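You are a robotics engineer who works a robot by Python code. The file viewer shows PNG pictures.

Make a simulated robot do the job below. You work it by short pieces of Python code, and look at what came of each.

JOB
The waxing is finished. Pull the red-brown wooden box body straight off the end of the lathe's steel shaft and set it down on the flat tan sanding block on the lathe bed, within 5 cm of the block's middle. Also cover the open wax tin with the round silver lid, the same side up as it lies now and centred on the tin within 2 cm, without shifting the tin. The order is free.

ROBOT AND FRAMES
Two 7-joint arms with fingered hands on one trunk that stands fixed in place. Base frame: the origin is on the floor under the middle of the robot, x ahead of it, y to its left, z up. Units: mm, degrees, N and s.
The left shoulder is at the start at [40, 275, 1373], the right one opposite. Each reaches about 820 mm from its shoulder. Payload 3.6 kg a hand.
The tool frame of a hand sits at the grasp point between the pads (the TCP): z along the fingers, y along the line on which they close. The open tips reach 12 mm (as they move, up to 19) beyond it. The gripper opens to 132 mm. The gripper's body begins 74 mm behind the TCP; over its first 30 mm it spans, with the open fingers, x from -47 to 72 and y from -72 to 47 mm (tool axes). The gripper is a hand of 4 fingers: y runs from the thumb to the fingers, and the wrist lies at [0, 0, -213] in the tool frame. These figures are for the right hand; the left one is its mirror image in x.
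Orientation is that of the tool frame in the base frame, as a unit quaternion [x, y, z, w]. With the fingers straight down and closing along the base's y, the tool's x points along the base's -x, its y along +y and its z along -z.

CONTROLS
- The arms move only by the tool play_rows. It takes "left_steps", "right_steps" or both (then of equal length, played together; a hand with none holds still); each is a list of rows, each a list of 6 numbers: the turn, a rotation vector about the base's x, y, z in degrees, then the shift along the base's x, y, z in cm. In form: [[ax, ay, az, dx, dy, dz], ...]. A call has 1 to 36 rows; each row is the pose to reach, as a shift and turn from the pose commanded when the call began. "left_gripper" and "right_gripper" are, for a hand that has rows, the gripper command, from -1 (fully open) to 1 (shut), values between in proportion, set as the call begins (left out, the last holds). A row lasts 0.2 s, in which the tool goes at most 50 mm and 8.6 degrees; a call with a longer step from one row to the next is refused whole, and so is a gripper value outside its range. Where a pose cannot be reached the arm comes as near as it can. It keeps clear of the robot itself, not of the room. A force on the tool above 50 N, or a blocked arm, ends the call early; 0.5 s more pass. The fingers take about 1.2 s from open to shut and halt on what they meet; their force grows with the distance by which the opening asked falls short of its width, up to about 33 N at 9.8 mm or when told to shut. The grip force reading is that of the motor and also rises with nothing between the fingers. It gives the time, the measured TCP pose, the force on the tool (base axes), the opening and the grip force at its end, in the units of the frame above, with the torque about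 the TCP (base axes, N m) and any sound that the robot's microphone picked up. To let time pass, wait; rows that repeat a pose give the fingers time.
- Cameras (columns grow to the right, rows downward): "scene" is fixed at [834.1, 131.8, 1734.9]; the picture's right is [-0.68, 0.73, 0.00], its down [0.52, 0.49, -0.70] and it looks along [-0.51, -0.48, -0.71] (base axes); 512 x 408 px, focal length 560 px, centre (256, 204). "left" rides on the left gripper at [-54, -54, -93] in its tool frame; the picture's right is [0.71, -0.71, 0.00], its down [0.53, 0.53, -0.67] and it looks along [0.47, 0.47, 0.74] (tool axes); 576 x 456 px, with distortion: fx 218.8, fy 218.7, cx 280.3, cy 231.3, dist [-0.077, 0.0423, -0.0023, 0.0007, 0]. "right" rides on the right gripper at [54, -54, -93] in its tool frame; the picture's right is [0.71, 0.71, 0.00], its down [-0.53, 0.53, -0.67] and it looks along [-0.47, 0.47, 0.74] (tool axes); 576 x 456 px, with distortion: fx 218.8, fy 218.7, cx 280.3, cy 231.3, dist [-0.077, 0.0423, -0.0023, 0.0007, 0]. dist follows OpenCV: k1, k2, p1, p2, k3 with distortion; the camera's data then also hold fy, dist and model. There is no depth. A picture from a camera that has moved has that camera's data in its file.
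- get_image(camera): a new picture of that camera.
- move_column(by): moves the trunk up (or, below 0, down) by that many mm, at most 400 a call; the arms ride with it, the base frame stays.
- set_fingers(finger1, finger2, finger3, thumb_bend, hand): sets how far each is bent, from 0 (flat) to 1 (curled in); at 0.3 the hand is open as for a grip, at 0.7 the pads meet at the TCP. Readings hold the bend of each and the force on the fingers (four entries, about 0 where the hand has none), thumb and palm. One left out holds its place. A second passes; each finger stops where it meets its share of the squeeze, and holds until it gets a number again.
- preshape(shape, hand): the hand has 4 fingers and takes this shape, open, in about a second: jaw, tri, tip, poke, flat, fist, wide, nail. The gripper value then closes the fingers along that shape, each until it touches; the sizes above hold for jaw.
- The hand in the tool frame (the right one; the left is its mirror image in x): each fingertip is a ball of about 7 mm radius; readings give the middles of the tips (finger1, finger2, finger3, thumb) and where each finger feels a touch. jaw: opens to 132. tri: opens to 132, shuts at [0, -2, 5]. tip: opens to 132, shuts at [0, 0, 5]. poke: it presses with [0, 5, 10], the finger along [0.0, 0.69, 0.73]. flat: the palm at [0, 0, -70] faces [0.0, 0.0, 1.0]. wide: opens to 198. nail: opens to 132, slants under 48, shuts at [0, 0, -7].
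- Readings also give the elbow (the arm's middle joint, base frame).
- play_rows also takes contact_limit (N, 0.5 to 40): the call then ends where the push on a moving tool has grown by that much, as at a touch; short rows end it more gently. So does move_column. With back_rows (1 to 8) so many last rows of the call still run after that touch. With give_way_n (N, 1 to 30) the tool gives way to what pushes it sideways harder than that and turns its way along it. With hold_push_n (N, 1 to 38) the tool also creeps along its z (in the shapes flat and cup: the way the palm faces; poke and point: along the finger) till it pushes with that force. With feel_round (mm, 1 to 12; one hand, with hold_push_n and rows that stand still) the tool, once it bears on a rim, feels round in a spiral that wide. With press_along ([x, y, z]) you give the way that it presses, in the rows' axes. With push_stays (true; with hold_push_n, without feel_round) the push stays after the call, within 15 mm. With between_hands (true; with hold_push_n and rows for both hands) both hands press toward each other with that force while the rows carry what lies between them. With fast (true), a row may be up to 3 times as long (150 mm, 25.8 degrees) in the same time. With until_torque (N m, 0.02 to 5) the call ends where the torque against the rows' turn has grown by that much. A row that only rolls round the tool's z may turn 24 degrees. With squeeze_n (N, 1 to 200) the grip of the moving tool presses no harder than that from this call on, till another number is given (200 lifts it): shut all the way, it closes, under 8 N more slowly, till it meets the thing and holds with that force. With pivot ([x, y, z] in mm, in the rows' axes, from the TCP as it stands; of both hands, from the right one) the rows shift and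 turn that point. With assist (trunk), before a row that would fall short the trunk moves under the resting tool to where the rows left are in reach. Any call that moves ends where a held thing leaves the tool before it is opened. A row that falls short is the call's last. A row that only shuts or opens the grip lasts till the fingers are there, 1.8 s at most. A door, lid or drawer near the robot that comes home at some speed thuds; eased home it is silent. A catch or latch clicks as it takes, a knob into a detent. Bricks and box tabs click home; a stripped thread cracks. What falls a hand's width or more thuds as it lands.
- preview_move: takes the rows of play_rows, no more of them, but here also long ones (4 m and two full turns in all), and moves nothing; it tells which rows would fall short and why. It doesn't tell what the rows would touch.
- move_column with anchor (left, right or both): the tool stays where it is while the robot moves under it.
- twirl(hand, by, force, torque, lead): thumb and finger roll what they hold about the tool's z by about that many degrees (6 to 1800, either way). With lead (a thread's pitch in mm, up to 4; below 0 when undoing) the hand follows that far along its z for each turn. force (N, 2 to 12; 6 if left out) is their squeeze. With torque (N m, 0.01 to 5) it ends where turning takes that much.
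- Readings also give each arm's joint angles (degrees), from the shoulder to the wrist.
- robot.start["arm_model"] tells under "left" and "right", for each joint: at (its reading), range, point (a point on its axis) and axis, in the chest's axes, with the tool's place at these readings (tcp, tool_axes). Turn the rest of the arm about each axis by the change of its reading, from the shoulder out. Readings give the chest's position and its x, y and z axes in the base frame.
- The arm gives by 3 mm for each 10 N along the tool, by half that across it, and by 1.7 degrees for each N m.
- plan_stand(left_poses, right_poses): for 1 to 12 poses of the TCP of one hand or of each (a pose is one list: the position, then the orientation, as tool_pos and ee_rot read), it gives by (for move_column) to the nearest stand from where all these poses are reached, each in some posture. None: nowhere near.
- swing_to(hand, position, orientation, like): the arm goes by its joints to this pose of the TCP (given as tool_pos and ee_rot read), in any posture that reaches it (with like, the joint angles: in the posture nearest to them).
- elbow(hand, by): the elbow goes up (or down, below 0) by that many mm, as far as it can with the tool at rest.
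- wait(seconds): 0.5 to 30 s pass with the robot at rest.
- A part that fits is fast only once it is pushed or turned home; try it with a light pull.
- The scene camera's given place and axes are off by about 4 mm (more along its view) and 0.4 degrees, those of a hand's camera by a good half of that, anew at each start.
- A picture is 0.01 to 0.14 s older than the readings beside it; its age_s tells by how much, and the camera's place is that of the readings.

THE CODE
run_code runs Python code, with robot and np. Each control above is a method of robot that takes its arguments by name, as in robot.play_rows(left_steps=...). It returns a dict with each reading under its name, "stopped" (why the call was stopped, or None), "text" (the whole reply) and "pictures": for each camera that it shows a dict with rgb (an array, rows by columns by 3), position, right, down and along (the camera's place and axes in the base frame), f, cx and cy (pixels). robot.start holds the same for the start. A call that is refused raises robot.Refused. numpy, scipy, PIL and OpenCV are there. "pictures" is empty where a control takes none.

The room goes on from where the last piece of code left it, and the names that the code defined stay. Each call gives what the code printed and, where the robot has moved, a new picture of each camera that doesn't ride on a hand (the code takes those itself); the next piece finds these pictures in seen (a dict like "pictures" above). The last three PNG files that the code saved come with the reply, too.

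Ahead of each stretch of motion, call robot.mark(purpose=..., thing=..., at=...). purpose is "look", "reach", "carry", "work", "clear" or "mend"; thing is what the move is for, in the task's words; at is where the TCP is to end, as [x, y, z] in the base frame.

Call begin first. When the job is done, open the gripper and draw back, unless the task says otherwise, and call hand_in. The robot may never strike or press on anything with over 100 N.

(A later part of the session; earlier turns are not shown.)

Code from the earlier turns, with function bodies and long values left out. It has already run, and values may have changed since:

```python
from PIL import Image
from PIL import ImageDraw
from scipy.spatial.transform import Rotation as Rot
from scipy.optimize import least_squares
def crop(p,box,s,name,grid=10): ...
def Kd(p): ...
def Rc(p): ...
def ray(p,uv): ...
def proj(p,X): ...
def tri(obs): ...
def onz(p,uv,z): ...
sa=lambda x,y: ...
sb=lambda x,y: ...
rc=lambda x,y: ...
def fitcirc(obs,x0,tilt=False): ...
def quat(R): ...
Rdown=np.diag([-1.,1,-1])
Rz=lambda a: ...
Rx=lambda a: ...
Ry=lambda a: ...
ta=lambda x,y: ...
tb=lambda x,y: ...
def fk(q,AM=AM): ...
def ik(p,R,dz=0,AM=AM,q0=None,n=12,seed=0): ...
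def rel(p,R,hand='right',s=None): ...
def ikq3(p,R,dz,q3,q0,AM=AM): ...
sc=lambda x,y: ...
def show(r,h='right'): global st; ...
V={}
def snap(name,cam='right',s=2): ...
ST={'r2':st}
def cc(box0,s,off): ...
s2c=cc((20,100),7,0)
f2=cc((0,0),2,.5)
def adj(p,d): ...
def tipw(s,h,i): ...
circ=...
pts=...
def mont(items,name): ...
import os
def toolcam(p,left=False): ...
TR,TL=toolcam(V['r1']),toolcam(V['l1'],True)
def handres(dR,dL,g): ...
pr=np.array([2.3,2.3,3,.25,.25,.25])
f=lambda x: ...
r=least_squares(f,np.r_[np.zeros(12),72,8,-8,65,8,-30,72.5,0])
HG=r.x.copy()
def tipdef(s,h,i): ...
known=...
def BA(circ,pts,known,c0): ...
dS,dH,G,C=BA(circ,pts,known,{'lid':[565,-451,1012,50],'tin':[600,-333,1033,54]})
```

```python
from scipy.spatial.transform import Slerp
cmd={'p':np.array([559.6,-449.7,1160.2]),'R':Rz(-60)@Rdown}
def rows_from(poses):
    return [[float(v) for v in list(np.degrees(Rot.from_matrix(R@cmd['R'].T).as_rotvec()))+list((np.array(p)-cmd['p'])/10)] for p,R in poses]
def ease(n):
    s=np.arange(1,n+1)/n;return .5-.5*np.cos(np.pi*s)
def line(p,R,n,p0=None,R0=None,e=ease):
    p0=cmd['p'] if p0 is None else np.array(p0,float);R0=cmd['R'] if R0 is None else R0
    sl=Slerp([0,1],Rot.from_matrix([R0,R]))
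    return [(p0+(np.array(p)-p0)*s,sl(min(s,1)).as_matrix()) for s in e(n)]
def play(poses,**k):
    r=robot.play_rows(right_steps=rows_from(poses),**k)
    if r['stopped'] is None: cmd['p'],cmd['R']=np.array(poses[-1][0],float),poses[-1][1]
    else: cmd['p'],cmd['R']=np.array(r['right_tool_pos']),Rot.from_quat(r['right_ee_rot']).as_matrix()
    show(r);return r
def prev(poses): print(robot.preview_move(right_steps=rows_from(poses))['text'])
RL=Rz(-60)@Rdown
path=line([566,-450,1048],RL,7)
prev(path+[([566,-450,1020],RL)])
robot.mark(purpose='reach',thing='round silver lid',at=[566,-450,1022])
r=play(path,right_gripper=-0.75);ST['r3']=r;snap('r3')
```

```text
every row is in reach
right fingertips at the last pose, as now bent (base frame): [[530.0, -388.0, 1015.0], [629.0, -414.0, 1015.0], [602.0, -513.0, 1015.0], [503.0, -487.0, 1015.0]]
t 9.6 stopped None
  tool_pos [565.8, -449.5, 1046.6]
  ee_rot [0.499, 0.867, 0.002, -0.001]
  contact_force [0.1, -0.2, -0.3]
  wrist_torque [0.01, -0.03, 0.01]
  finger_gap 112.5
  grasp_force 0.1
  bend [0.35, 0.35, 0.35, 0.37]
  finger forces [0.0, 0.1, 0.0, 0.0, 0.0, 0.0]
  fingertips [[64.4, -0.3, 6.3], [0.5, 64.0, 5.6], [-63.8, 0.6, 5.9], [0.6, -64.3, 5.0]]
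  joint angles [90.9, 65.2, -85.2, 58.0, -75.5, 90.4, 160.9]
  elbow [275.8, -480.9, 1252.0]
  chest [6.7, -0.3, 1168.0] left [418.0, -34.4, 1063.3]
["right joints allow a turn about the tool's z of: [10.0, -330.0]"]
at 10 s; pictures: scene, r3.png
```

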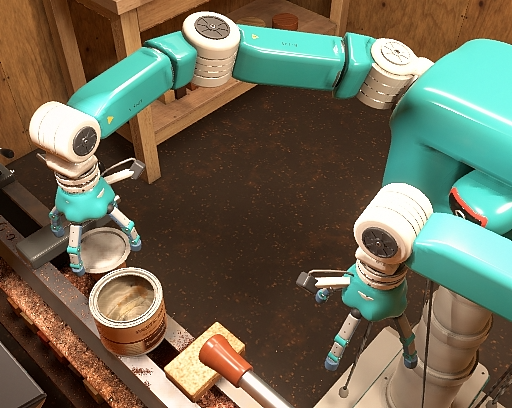

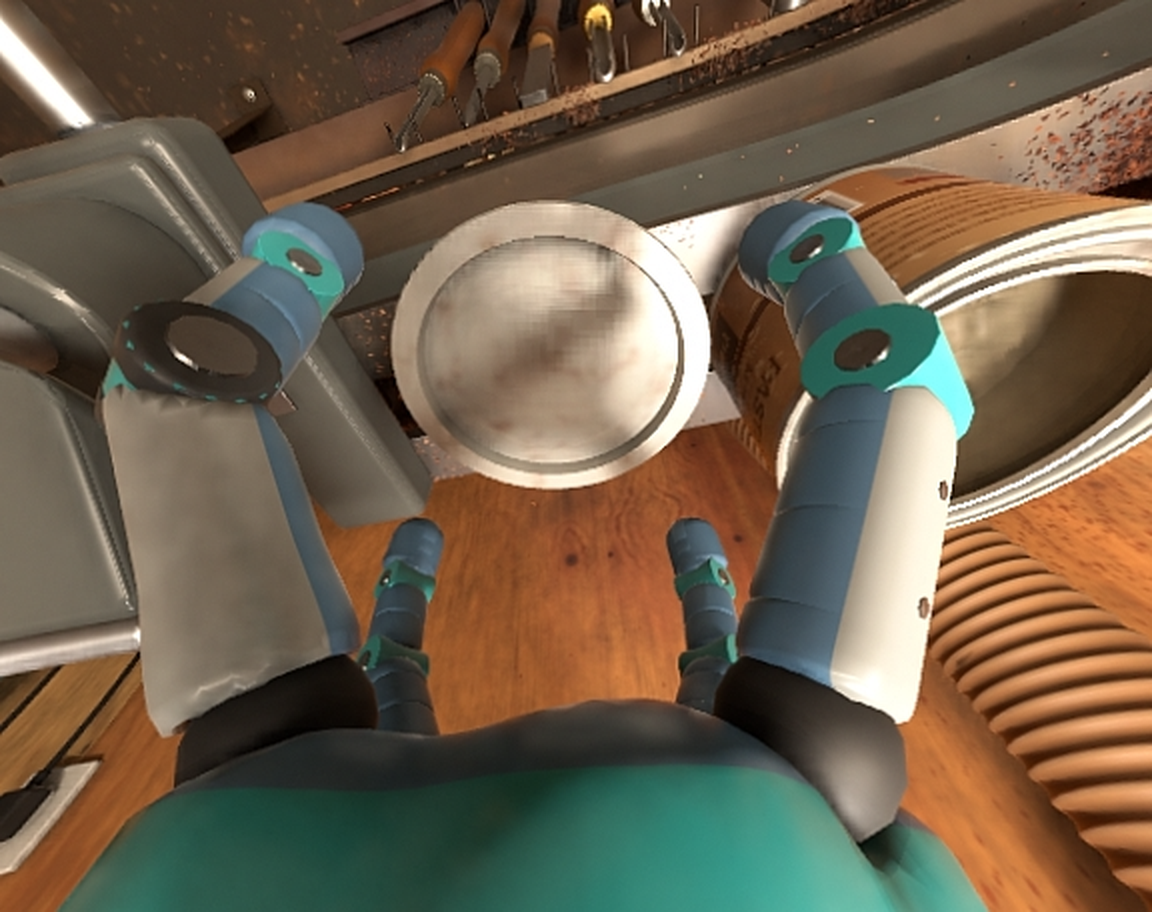

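```python
circ['lid'].append(('r3',[f2(*q) for q in [(391,345),(408,280),(465,222),(550,200),(630,218),(690,275),(710,345),(692,412),(630,470),(550,489),(470,468),(412,412)]]))
circ['tin'].append(('r3',[f2(*q) for q in [(777,462),(790,418),(920,289),(1000,247),(1080,218),(1140,207),(960,524),(1060,492),(1140,449)]]))
dS,dH,G,C=BA(circ,pts,known,{'lid':G['lid'],'tin':G['tin']})
def ring(c,r,n=72): return [[c[0]+r*np.cos(a),c[1]+r*np.sin(a),c[2]] for a in np.linspace(0,2*np.pi,n)]
def over(p,curves,box,s,name,off=.5):
    im=crop(p,box,s,name);d=ImageDraw.Draw(im)
    for cv in curves:
        for u in proj(p,cv):
            x,y=(u-np.array(box[:2])+off)*s;d.ellipse([x-1.5,y-1.5,x+1.5,y+1.5],fill=(0,0,255))
    im.save(name)
over(C['r3'],[ring(G['lid'],G['lid'][3]),ring(G['tin'],G['tin'][3]),ring(G['lid'],41),ring(G['lid']-[0,0,5,0],41)],(170,70,576,290),3,'a.png')
```

```text
scene [ 4.48 -0.57  0.82 -0.25  0.45 -0.36] hand [2.09 0.38 6.53 0.05 0.09 0.03] vis tip [75.2  1.6]
lid [ 565.9 -451.2 1015.2   49.2] [0.8 0.8 2.1 0.3]
tin [ 601.8 -333.5 1035.3   54.3] [0.8 0.8 2.  0.2]
A [ 514.9 -231.2  976. ]
B [ 514.4 -170.6  976.3]
C [ 624.  -170.1  977. ]
D [ 623.2 -230.4  977.4]
rest [ 546.1 -510.8 1101.5]
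hub [ 448.3 -567.   972.7]
banjo [ 647.1 -596.1  979. ]
{'prior': 0.8, 'jit': 0.7, 'hand': 0.6, 'known': 0.7, 'lids0': 0.4, 'lidr0': 0.8, 'lidr1': 1.0, 'lidr2': 0.7, 'lidr3': 0.7, 'tins0': 0.6, 'tinr0': 0.4, 'tinr1': 0.6, 'tinr2': 0.7, 'tinr3': 1.7, 'A': 0.1, 'B': 0.1, 'C': 0.4, 'D': 0.4, 'rest': 0.5, 'hub': 0.5, 'banjo': 0.2}
at 10 s; pictures: a.png
```

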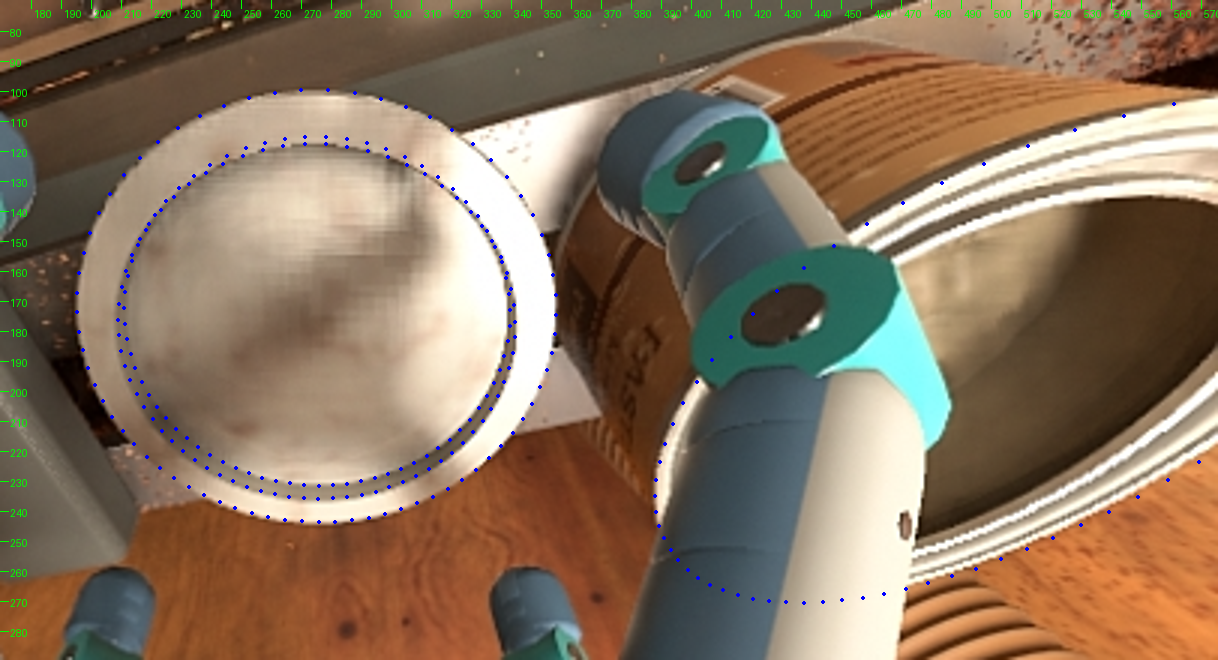

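```python
robot.mark(purpose='reach',thing='round silver lid',at=[566,-451,1019.5])
r=play(line([566,-451.4,1020],RL,4))
if r['stopped'] is None and np.linalg.norm(r['right_contact_force'])<4:
    r=play([(cmd['p'],RL)],right_gripper=1,squeeze_n=10)
    print(r['text'])
ST['r4']=r;snap('r4')
```

```text
t 10.7 stopped None
  tool_pos [566.0, -451.4, 1019.8]
  ee_rot [0.499, 0.867, 0.002, -0.001]
  contact_force [-0.3, 0.3, 0.8]
  wrist_torque [-0.01, 0.0, 0.0]
  finger_gap 112.6
  grasp_force 0.0
  bend [0.35, 0.35, 0.35, 0.37]
  finger forces [0.0, 0.1, 0.1, 0.0, 0.0, 0.1]
  fingertips [[64.4, -0.3, 6.3], [0.5, 64.0, 5.6], [-63.8, 0.6, 5.9], [0.6, -64.3, 5.0]]
  joint angles [88.1, 65.2, -85.4, 59.3, -75.8, 87.3, 161.1]
  elbow [277.1, -479.4, 1238.7]
  chest [6.7, -0.4, 1168.0] left [418.1, -34.5, 1063.2]
["right joints allow a turn about the tool's z of: [10.0, -330.0]"]
t 12.2 stopped None
  tool_pos [566.0, -451.3, 1020.0]
  ee_rot [0.499, 0.867, 0.002, -0.001]
  contact_force [0.1, 0.2, 0.2]
  wrist_torque [-0.01, -0.01, 0.01]
  finger_gap 87.5
  grasp_force 9.7
  bend [0.45, 0.46, 0.45, 0.42]
  finger forces [4.8, 3.5, 4.8, 0.1, 3.5, 0.0]
  fingertips [[47.5, 0.3, 5.1], [0.2, 46.4, 5.9], [-46.9, 0.4, 4.9], [-0.9, -49.6, 4.8]]
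  joint angles [88.1, 65.2, -85.4, 59.3, -75.8, 87.3, 161.1]
  elbow [277.1, -479.4, 1238.7]
  chest [6.7, -0.4, 1168.0] left [418.0, -34.5, 1063.2]
["right joints allow a turn about the tool's z of: [10.0, -330.0]"]
t: 12.2
left_tool_pos: [418.0, -34.5, 1063.2]
left_ee_rot: [0.0, 1.0, 0.0, -0.001]
left_contact_force: [0.3, -0.7, 0.3]
left_mean force: [0.07, 0.11, 0.1]
left_wrist_torque: [0.02, 0.01, 0.01]
left_finger_gap: 132.1
left_grasp_force: 0.1
left_shape: jaw
left_bend: [0.3, 0.3, 0.3, 0.3]
left_finger forces: [0.0, 0.0, 0.0, 0.0, 0.0, 0.0]
left_fingertips: [[-73.1, -0.3, 5.6], [0.4, 72.6, 4.1], [72.7, 0.1, 5.0], [-0.6, -72.9, 4.8]]
left_joint angles: [103.6, 21.3, -73.4, 81.9, -77.2, 91.7, -7.9]
left_elbow: [350.6, 246.0, 1263.9]
right_tool_pos: [566.0, -451.3, 1020.0]
right_ee_rot: [0.499, 0.867, 0.002, -0.001]
right_contact_force: [0.1, 0.2, 0.2]
right_mean force: [-0.06, -0.03, -0.23]
right_wrist_torque: [-0.01, -0.01, 0.01]
right_finger_gap: 87.5
right_grasp_force: 9.7
right_shape: jaw
right_bend: [0.45, 0.46, 0.45, 0.42]
right_finger forces: [4.8, 3.5, 4.8, 0.1, 3.5, 0.0]
right_fingertips: [[47.5, 0.3, 5.1], [0.2, 46.4, 5.9], [-46.9, 0.4, 4.9], [-0.9, -49.6, 4.8]]
right_touch: [[43.3, -0.2, 5.3], [-0.3, 50.2, -12.8], [-52.3, 0.2, -13.0], [-0.7, -46.4, 3.9]]
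right_joint angles: [88.1, 65.2, -85.4, 59.3, -75.8, 87.3, 161.1]
right_elbow: [277.1, -479.4, 1238.7]
right joints allow a turn about the tool's z of: [10.0, -330.0]
trunk travel left (down, up): [-445.0, 231.0]
chest position: [6.7, -0.4, 1168.0]
chest axes: [[0.9997, 0.0, -0.0232], [0.0, 1.0, 0.0001], [0.0232, -0.0001, 0.9997]]
at 12 s; pictures: scene, r4.png
```

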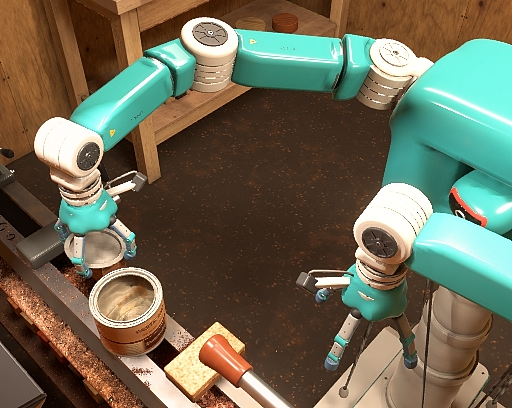

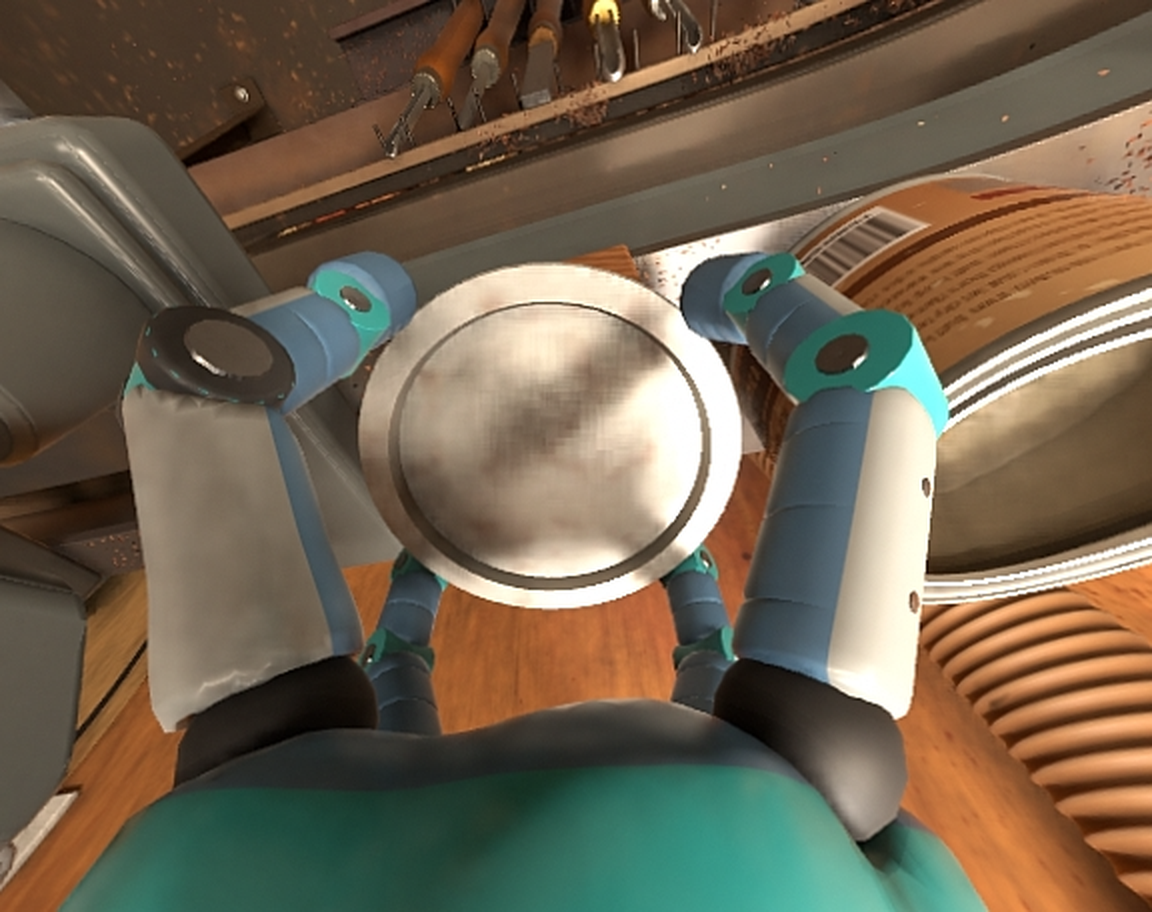

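```python
def fitlid(p,us,R=49.2,x0=None):
    def res(x):
        n=np.array([x[3],x[4],1.]);n/=np.linalg.norm(n);o=[]
        for u in us:
            v=ray(p,u);X=p['position']+v*((x[:3]-p['position'])@n)/(v@n);o.append(np.linalg.norm(X-x[:3])-R)
        return o
    r=least_squares(res,x0);n=np.array([r.x[3],r.x[4],1.]);n/=np.linalg.norm(n)
    return r.x[:3].round(1),n.round(3),round(np.degrees(np.arccos(n[2])),1),r.fun.round(1)
u4=[f2(*q) for q in [(358,432),(375,365),(440,295),(500,269),(552,262),(610,270),(665,298),(725,365),(742,430),(728,498),(690,555),(625,596),(550,609),(480,598),(420,563),(375,500)]]
c4=adj(V['r4'],dH)
print(fitlid(c4,u4,x0=np.array([566,-451,1022,-.2,.05])))
V['s4']=seen['scene']
crop(V['s4'],(45,190,165,300),8,'a.png');crop(V['r4'],(130,110,420,330),4,'b.png')
```

```text
(array([ 572.5, -455. , 1024.3]), array([-0.256,  0.08 ,  0.963]), np.float64(15.6), array([ 0.4,  0.2, -0.2, -0.1,  0. ,  0.2, -0.2,  0. ,  0.2, -0.2,  0.1,
        0.1, -0.2,  0.3,  0.1, -0.6]))
at 12 s; pictures: a.png, b.png
```

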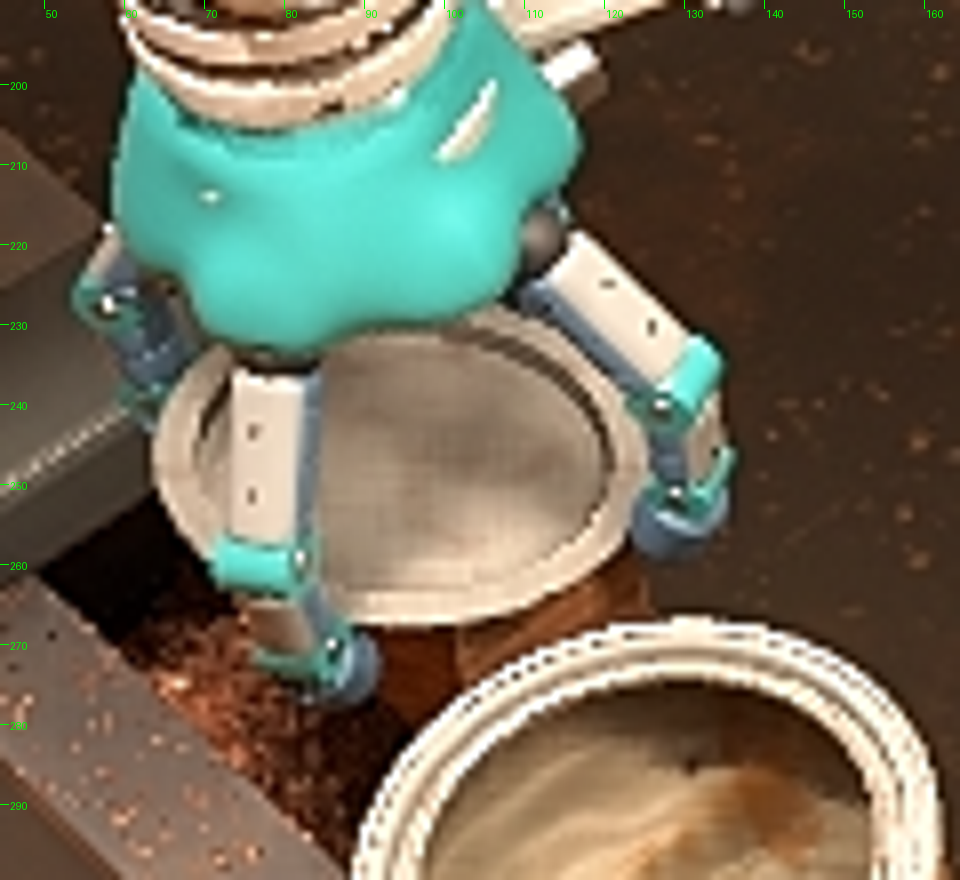

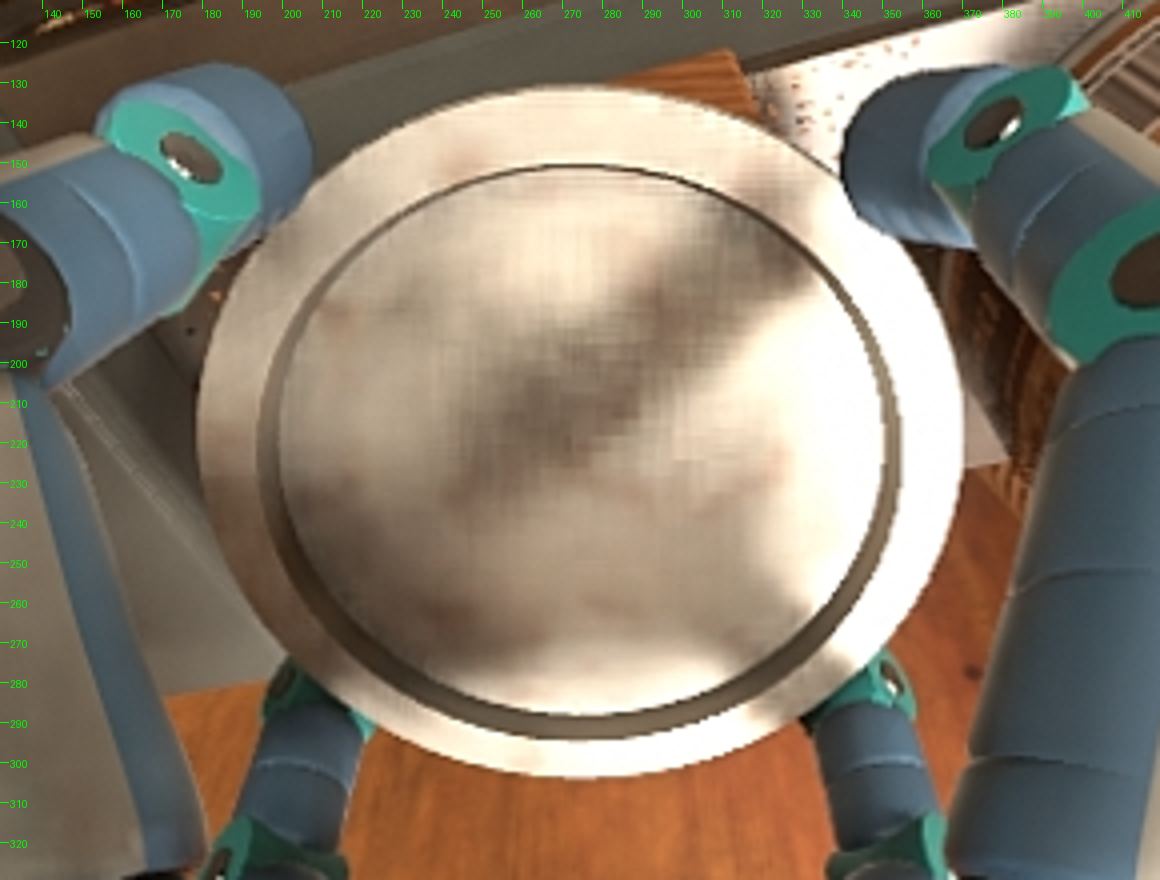

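```python
robot.mark(purpose='carry',thing='round silver lid',at=[594,-334,1046])
r=play(line([566,-449,1066],RL,6));print(r.get('right_touch'),r.get('right_mean force'))
ST['r5']=r;snap('r5')
```

```text
t 13.8 stopped None
  tool_pos [564.9, -449.9, 1066.1]
  ee_rot [0.499, 0.867, 0.003, -0.002]
  contact_force [-0.2, -0.4, -0.2]
  wrist_torque [-0.01, 0.02, 0.04]
  finger_gap 58.5
  grasp_force 9.6
  bend [0.52, 0.57, 0.56, 0.52]
  finger forces [6.6, 3.3, 5.9, 0.0, 0.7, 0.0]
  fingertips [[37.9, 0.6, 4.7], [0.5, 28.5, 2.6], [-30.8, -0.2, 3.5], [0.3, -34.8, 4.3]]
  joint angles [92.6, 65.2, -84.6, 56.9, -75.5, 92.8, 160.4]
  elbow [275.6, -476.1, 1255.4]
  chest [6.8, -0.4, 1168.0] left [418.1, -34.5, 1063.1]
["right joints allow a turn about the tool's z of: [10.0, -330.0]"]
[[36.3, 0.9, 11.7], [-0.4, 44.4, -37.9], [-45.3, -0.1, -38.1], [-2.3, -34.0, 10.2]] None
at 14 s; pictures: scene, r5.png
```

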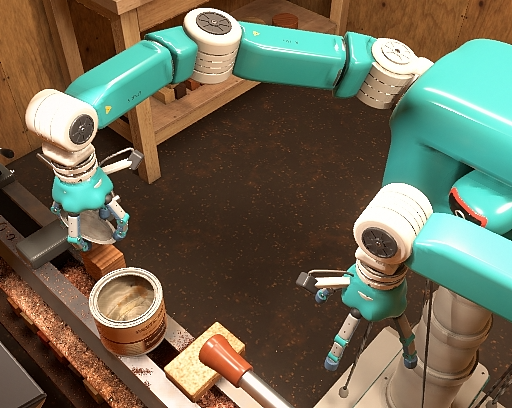

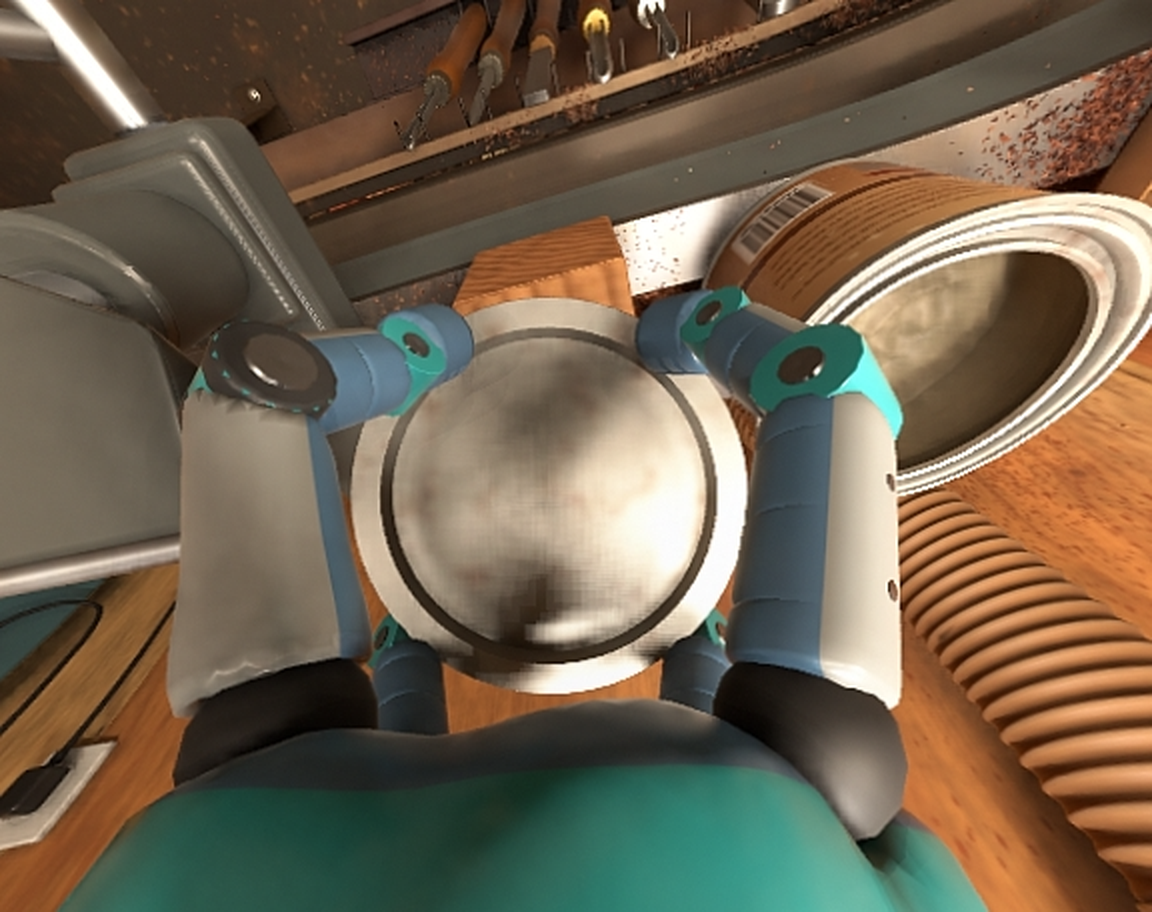

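```python
V['s5']=seen['scene']
u5=[f2(*q) for q in [(351,500),(358,460),(480,308),(545,297),(600,304),(725,405),(742,455),(747,500),(700,625),(640,673),(550,694),(470,677),(410,635),(362,562)]]
c5=adj(V['r5'],dH)
lp,ln,tilt,e=fitlid(c5,u5,x0=np.array([566,-451,1080,-.8,.2]));print(lp,ln,tilt,e)
s=ST['r5'];Rt=Rot.from_quat(s['right_ee_rot']).as_matrix();tp=np.array(s['right_tool_pos'])
print('lid in tool',(Rt.T@(lp-tp)).round(1),(Rt.T@ln).round(3))
up=np.array([0,0,1.])-ln*ln[2];up/=np.linalg.norm(up);side=np.cross(ln,up)
for nm in ('right_fingertips','right_touch'):
    for t in s[nm]:
        X=tp+Rt@np.array(t);d=X-lp;print(nm,X.round(1),'up',round(d@up,1),'side',round(d@side,1),'n',round(d@ln,1),'rad',round(np.hypot(d@up,d@side),1))
print('low edge',lp-49.2*up,'high edge',lp+49.2*up)
crop(V['s5'],(45,185,165,300),8,'a.png');crop(V['r5'],(130,100,420,360),4,'b.png')
p=snap('r5b');r=robot.get_image(camera='scene');print({k:v for k,v in r.items() if k.startswith('right') or k=='t'})
```

```text
[ 571.3 -454.  1081.3] [-0.688  0.091  0.72 ] 43.9 [ 0.3 -0.8  0.3 -0.  -0.1  0.  -0.1  0.   0.   0.1 -0.1 -0.1 -0.1  0.4]
lid in tool [ -6.7   3.5 -15.2] [ 0.429 -0.547 -0.719]
right_fingertips [ 546.4 -416.8 1061.6] up -34.9 side 33.6 n 6.4 rad 48.5
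right_fingertips [ 589.3 -435.1 1063.6] up -1.2 side 21.1 n -23.4 rad 21.1
right_fingertips [ 580.2 -476.6 1062.4] up -4.6 side -21.2 n -21.8 rad 21.7
right_fingertips [ 534.7 -467.1 1061.7] up -38.5 side -17.8 n 9.9 rad 42.4
right_touch [ 547.4 -418.  1054.6] up -38.9 side 32.6 n 0.5 rad 50.8
right_touch [ 603.5 -428.2 1104.1] up 36.4 side 29.8 n -3.4 rad 47.0
right_touch [ 587.6 -489.4 1103.9] up 30.7 side -33.0 n 1.8 rad 45.0
right_touch [ 536.7 -468.9 1055.8] up -41.0 side -19.3 n 4.1 rad 45.4
low edge [ 536.18141937 -449.35495518 1047.1569355 ] high edge [ 606.41858063 -458.64504482 1115.4430645 ]
{}
at 14 s; pictures: a.png, b.png, r5b.png
```

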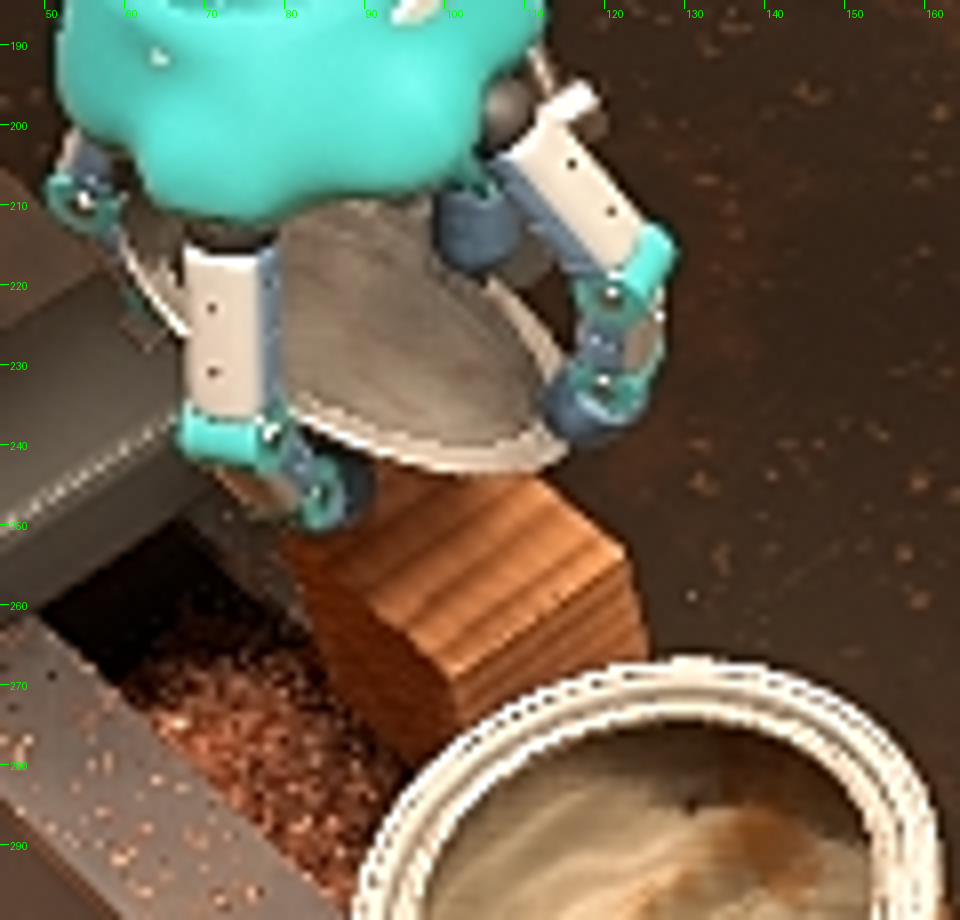

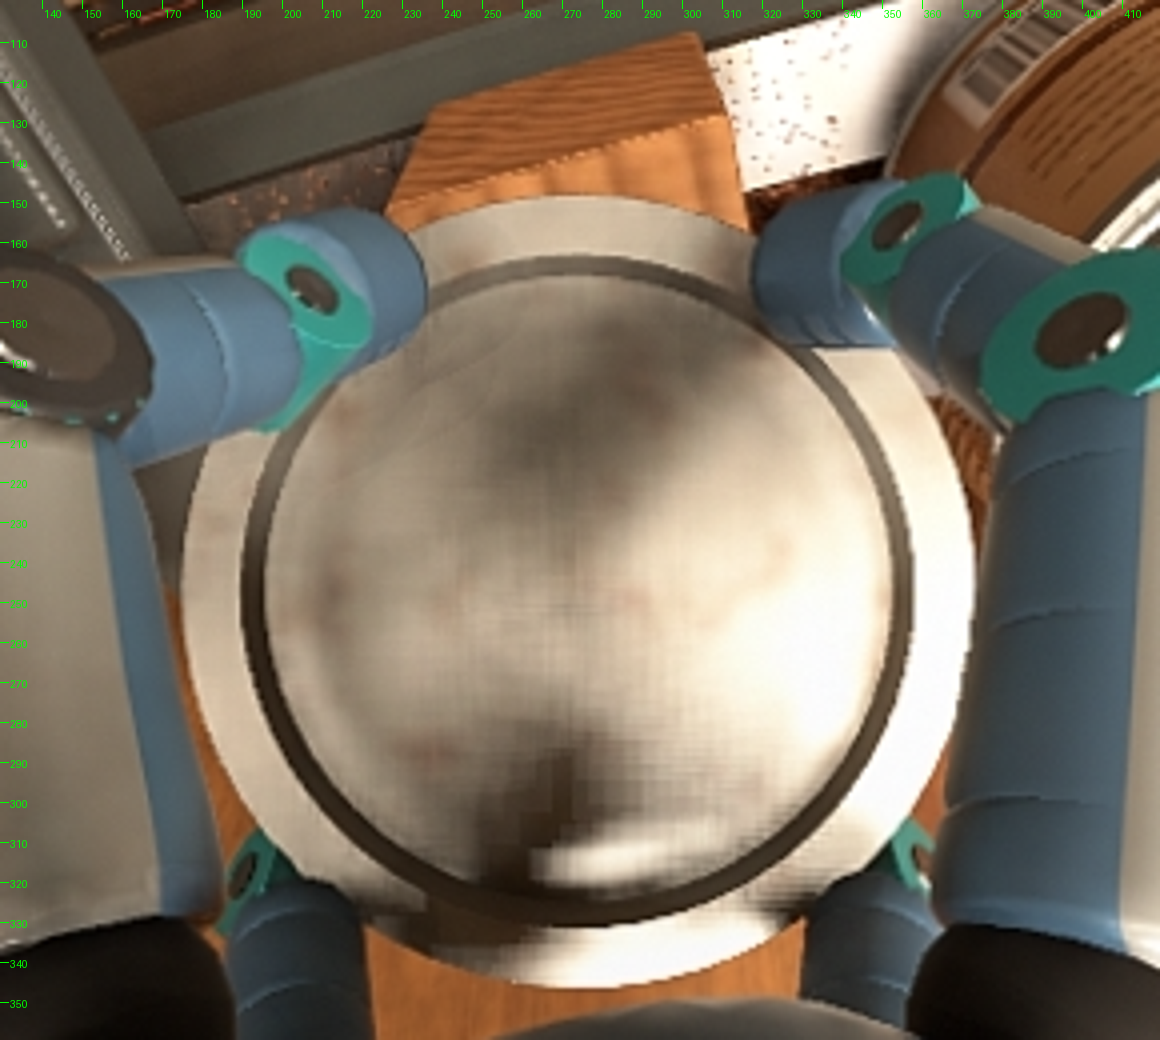

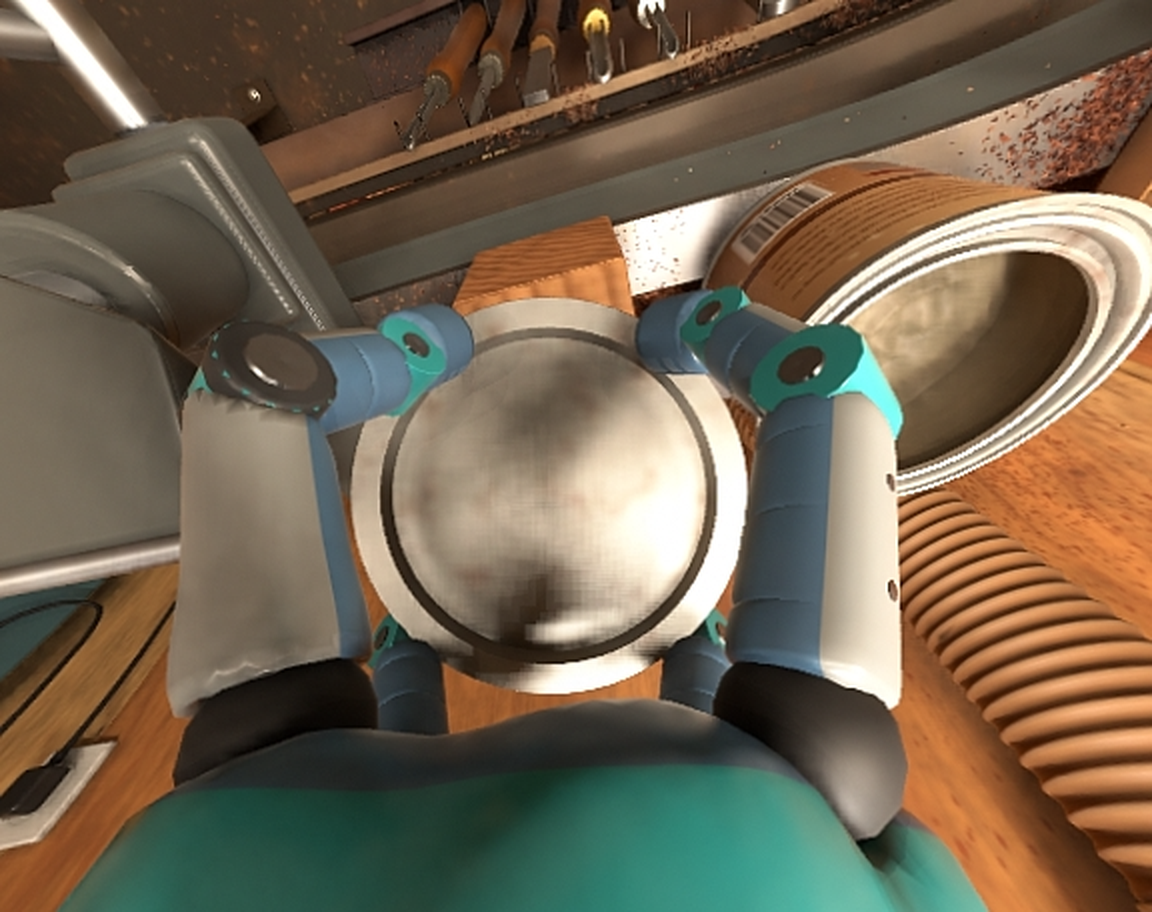

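```python
RT=Rz(-47)@Rdown
def bez(P,Rs,n,e=ease):
    from math import comb
    P=np.array(P,float);k=len(P)-1;sl=Slerp([0,1],Rot.from_matrix(Rs))
    return [(sum(comb(k,i)*s**i*(1-s)**(k-i)*P[i] for i in range(k+1)),sl(min(s,1)).as_matrix()) for s in e(n)]
path=bez([cmd['p'],[570,-425,1080],[582,-345,1082],[583.8,-332,1066]],[RL,RT],12)
prev(path)
robot.mark(purpose='carry',thing='round silver lid',at=[584,-332,1055])
r=play(path);print(r.get('right_touch'))
ST['r6']=r;snap('r6')
```

```text
every row is in reach
right fingertips at the last pose, as now bent (base frame): [[559.0, -305.0, 1061.0], [605.0, -313.0, 1063.0], [605.0, -355.0, 1063.0], [559.0, -356.0, 1062.0]]
t 16.5 stopped None
  tool_pos [584.0, -332.1, 1065.8]
  ee_rot [0.4, 0.916, -0.001, -0.002]
  contact_force [1.0, 0.1, 0.9]
  wrist_torque [-0.02, 0.05, 0.01]
  finger_gap 58.5
  grasp_force 9.9
  bend [0.52, 0.57, 0.56, 0.52]
  finger forces [6.5, 3.2, 5.8, 0.0, 0.6, 0.0]
  fingertips [[37.9, 0.6, 4.7], [0.5, 28.5, 2.6], [-30.8, -0.2, 3.5], [0.3, -34.8, 4.3]]
  joint angles [95.4, 54.4, -83.3, 59.8, -75.9, 92.9, 161.9]
  elbow [311.1, -426.9, 1262.4]
  chest [6.7, -0.3, 1168.0] left [418.0, -34.5, 1063.1]
["right joints allow a turn about the tool's z of: [10.0, -330.0]"]
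[[36.3, 1.1, 12.1], [0.0, 44.0, -38.8], [-46.4, 0.0, -37.9], [-3.3, -33.8, 9.4]]
at 17 s; pictures: scene, r6.png
```

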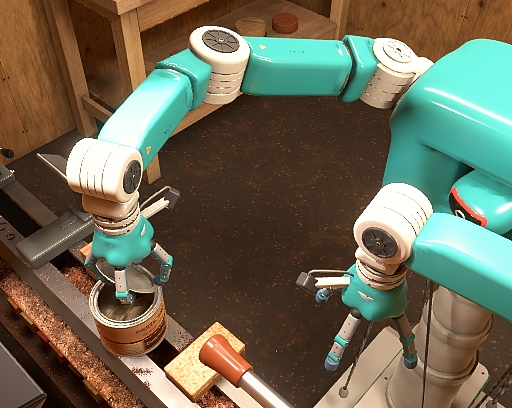

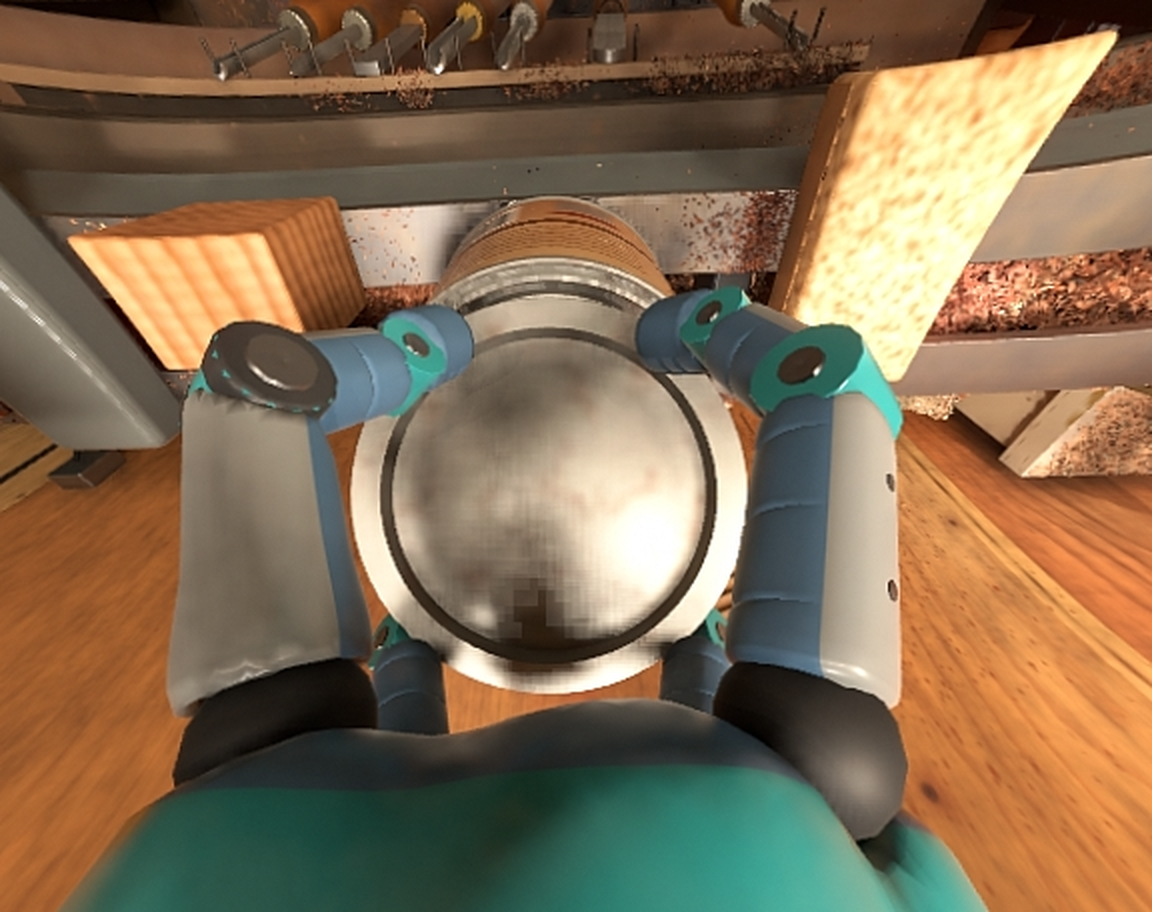

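```python
V['s6']=seen['scene']
c6=adj(V['r6'],dH)
u6=[f2(*q) for q in [(351,500),(358,460),(480,307),(545,295),(600,302),(725,405),(742,455),(747,500),(700,625),(640,673),(550,693),(470,677),(410,635),(362,562)]]
lp,ln,tilt,e=fitlid(c6,u6,x0=np.array([590,-333,1080,-.8,0]));print(lp,ln,tilt,e)
up=np.array([0,0,1.])-ln*ln[2];up/=np.linalg.norm(up);low=lp-49.2*up;print('low',low,low-G['tin'][:3])
over(c6,[ring(G['tin'],G['tin'][3]),ring(G['tin'],43),[low]],(190,85,370,200),6,'a.png')
over(adj(V['s0'],dS),[ring(G['tin'],G['tin'][3]),ring(G['tin'],43)],(80,255,175,340),10,'b.png',0)
```

```text
[ 589.4 -335.1 1080.9] [-0.696 -0.082  0.713] 44.5 [ 0.3 -0.8  0.2  0.1 -0.  -0.1 -0.2  0.1  0.2  0.2 -0.3 -0.  -0.1  0.5]
low [ 554.56991618 -339.20354436 1046.39396886] [-47.2003268   -5.67146147  11.08035755]
at 17 s; pictures: a.png, b.png
```

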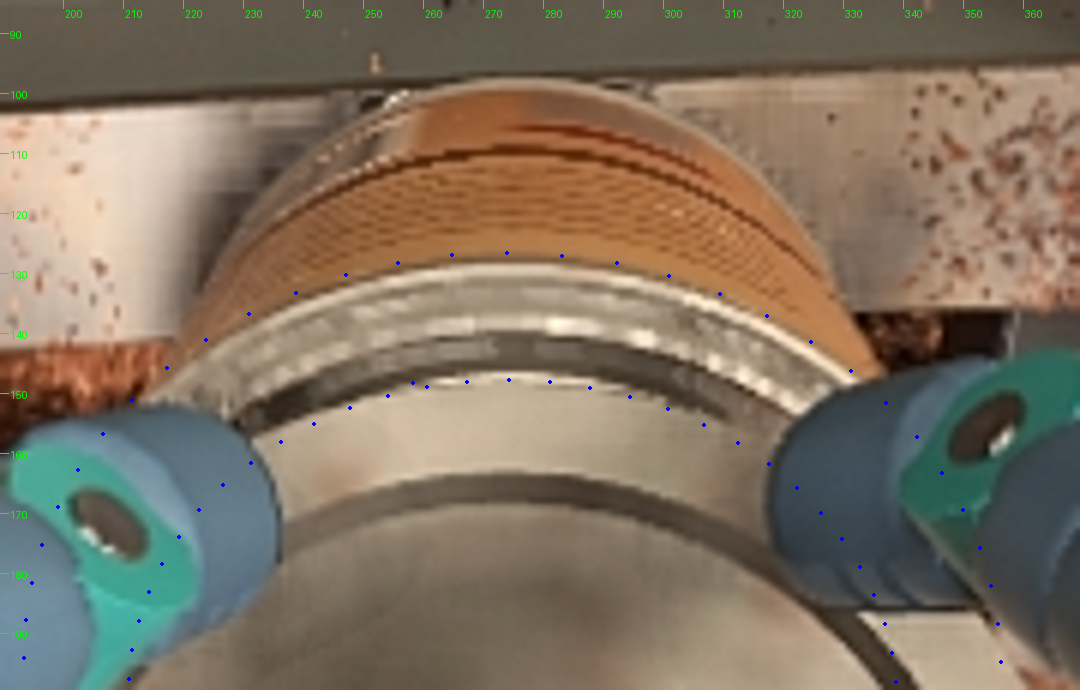

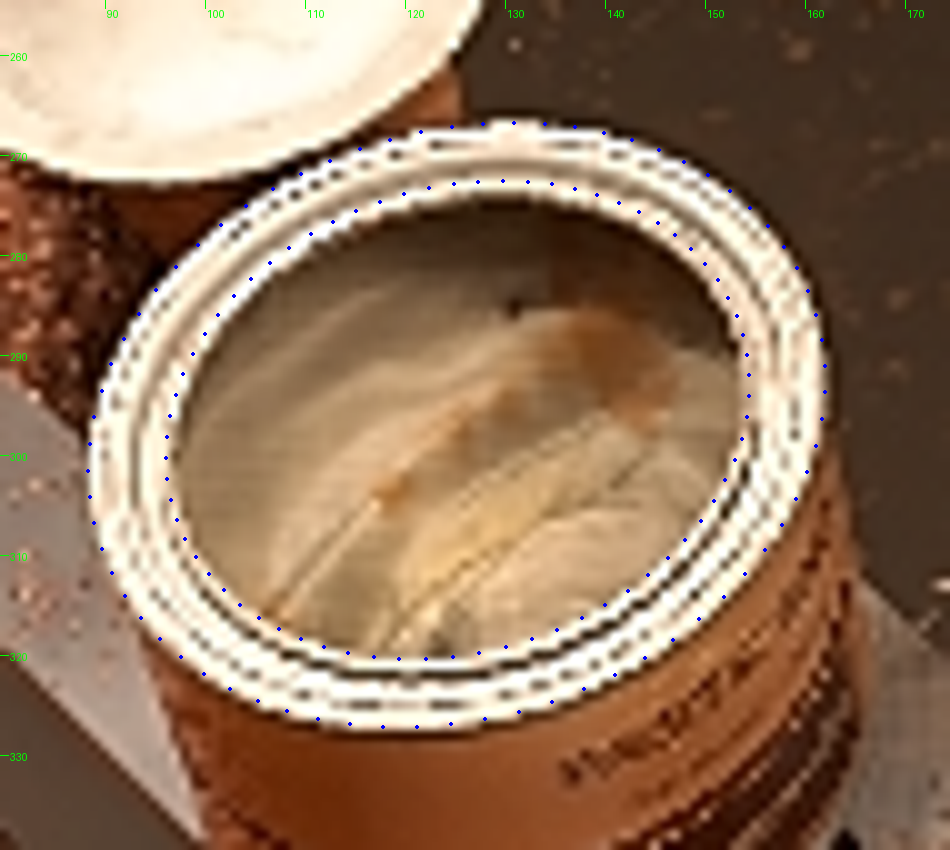

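```python
robot.mark(purpose='carry',thing='round silver lid',at=[585,-332,1054])
lin=lambda n:np.arange(1,n+1)/n
path=[([585,-331.8,z],RT) for z in (1063,1060,1058,1056.5,1055,1053.8,1052.8)]
r=play(path,contact_limit=2);print(r.get('right_touch'),r.get('right_mean force'))
ST['r7']=r;snap('r7')
```

```text
t 18.7 stopped stopped in row 7 (right hand): the force on the tool changed by as much as was asked; the commanded pose now lies on the row's line, as far along as the tool got
  tool_pos [584.8, -331.5, 1054.3]
  ee_rot [0.4, 0.916, -0.001, -0.002]
  contact_force [-0.3, -0.9, 1.2]
  wrist_torque [0.0, 0.03, -0.01]
  finger_gap 58.5
  grasp_force 10.2
  bend [0.52, 0.57, 0.56, 0.52]
  finger forces [6.5, 3.4, 6.5, 0.0, 1.1, 0.0]
  fingertips [[37.9, 0.6, 4.7], [0.5, 28.5, 2.6], [-30.8, -0.2, 3.5], [0.3, -34.8, 4.3]]
  joint angles [94.4, 54.2, -83.4, 60.0, -76.2, 91.8, 162.0]
  elbow [309.4, -426.4, 1253.4]
  chest [6.5, -0.3, 1168.0] left [417.8, -34.5, 1063.2]
["right joints allow a turn about the tool's z of: [10.0, -330.0]", "stopped in row 7 (right hand): the force on the tool changed by as much as was asked; the commanded pose now lies on the row's line, as far along as the tool got"]
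[[36.3, 1.3, 11.0], [-0.3, 44.6, -37.8], [-45.7, -0.2, -38.2], [-2.8, -34.7, 9.9]] None
at 19 s; pictures: scene, r7.png
```

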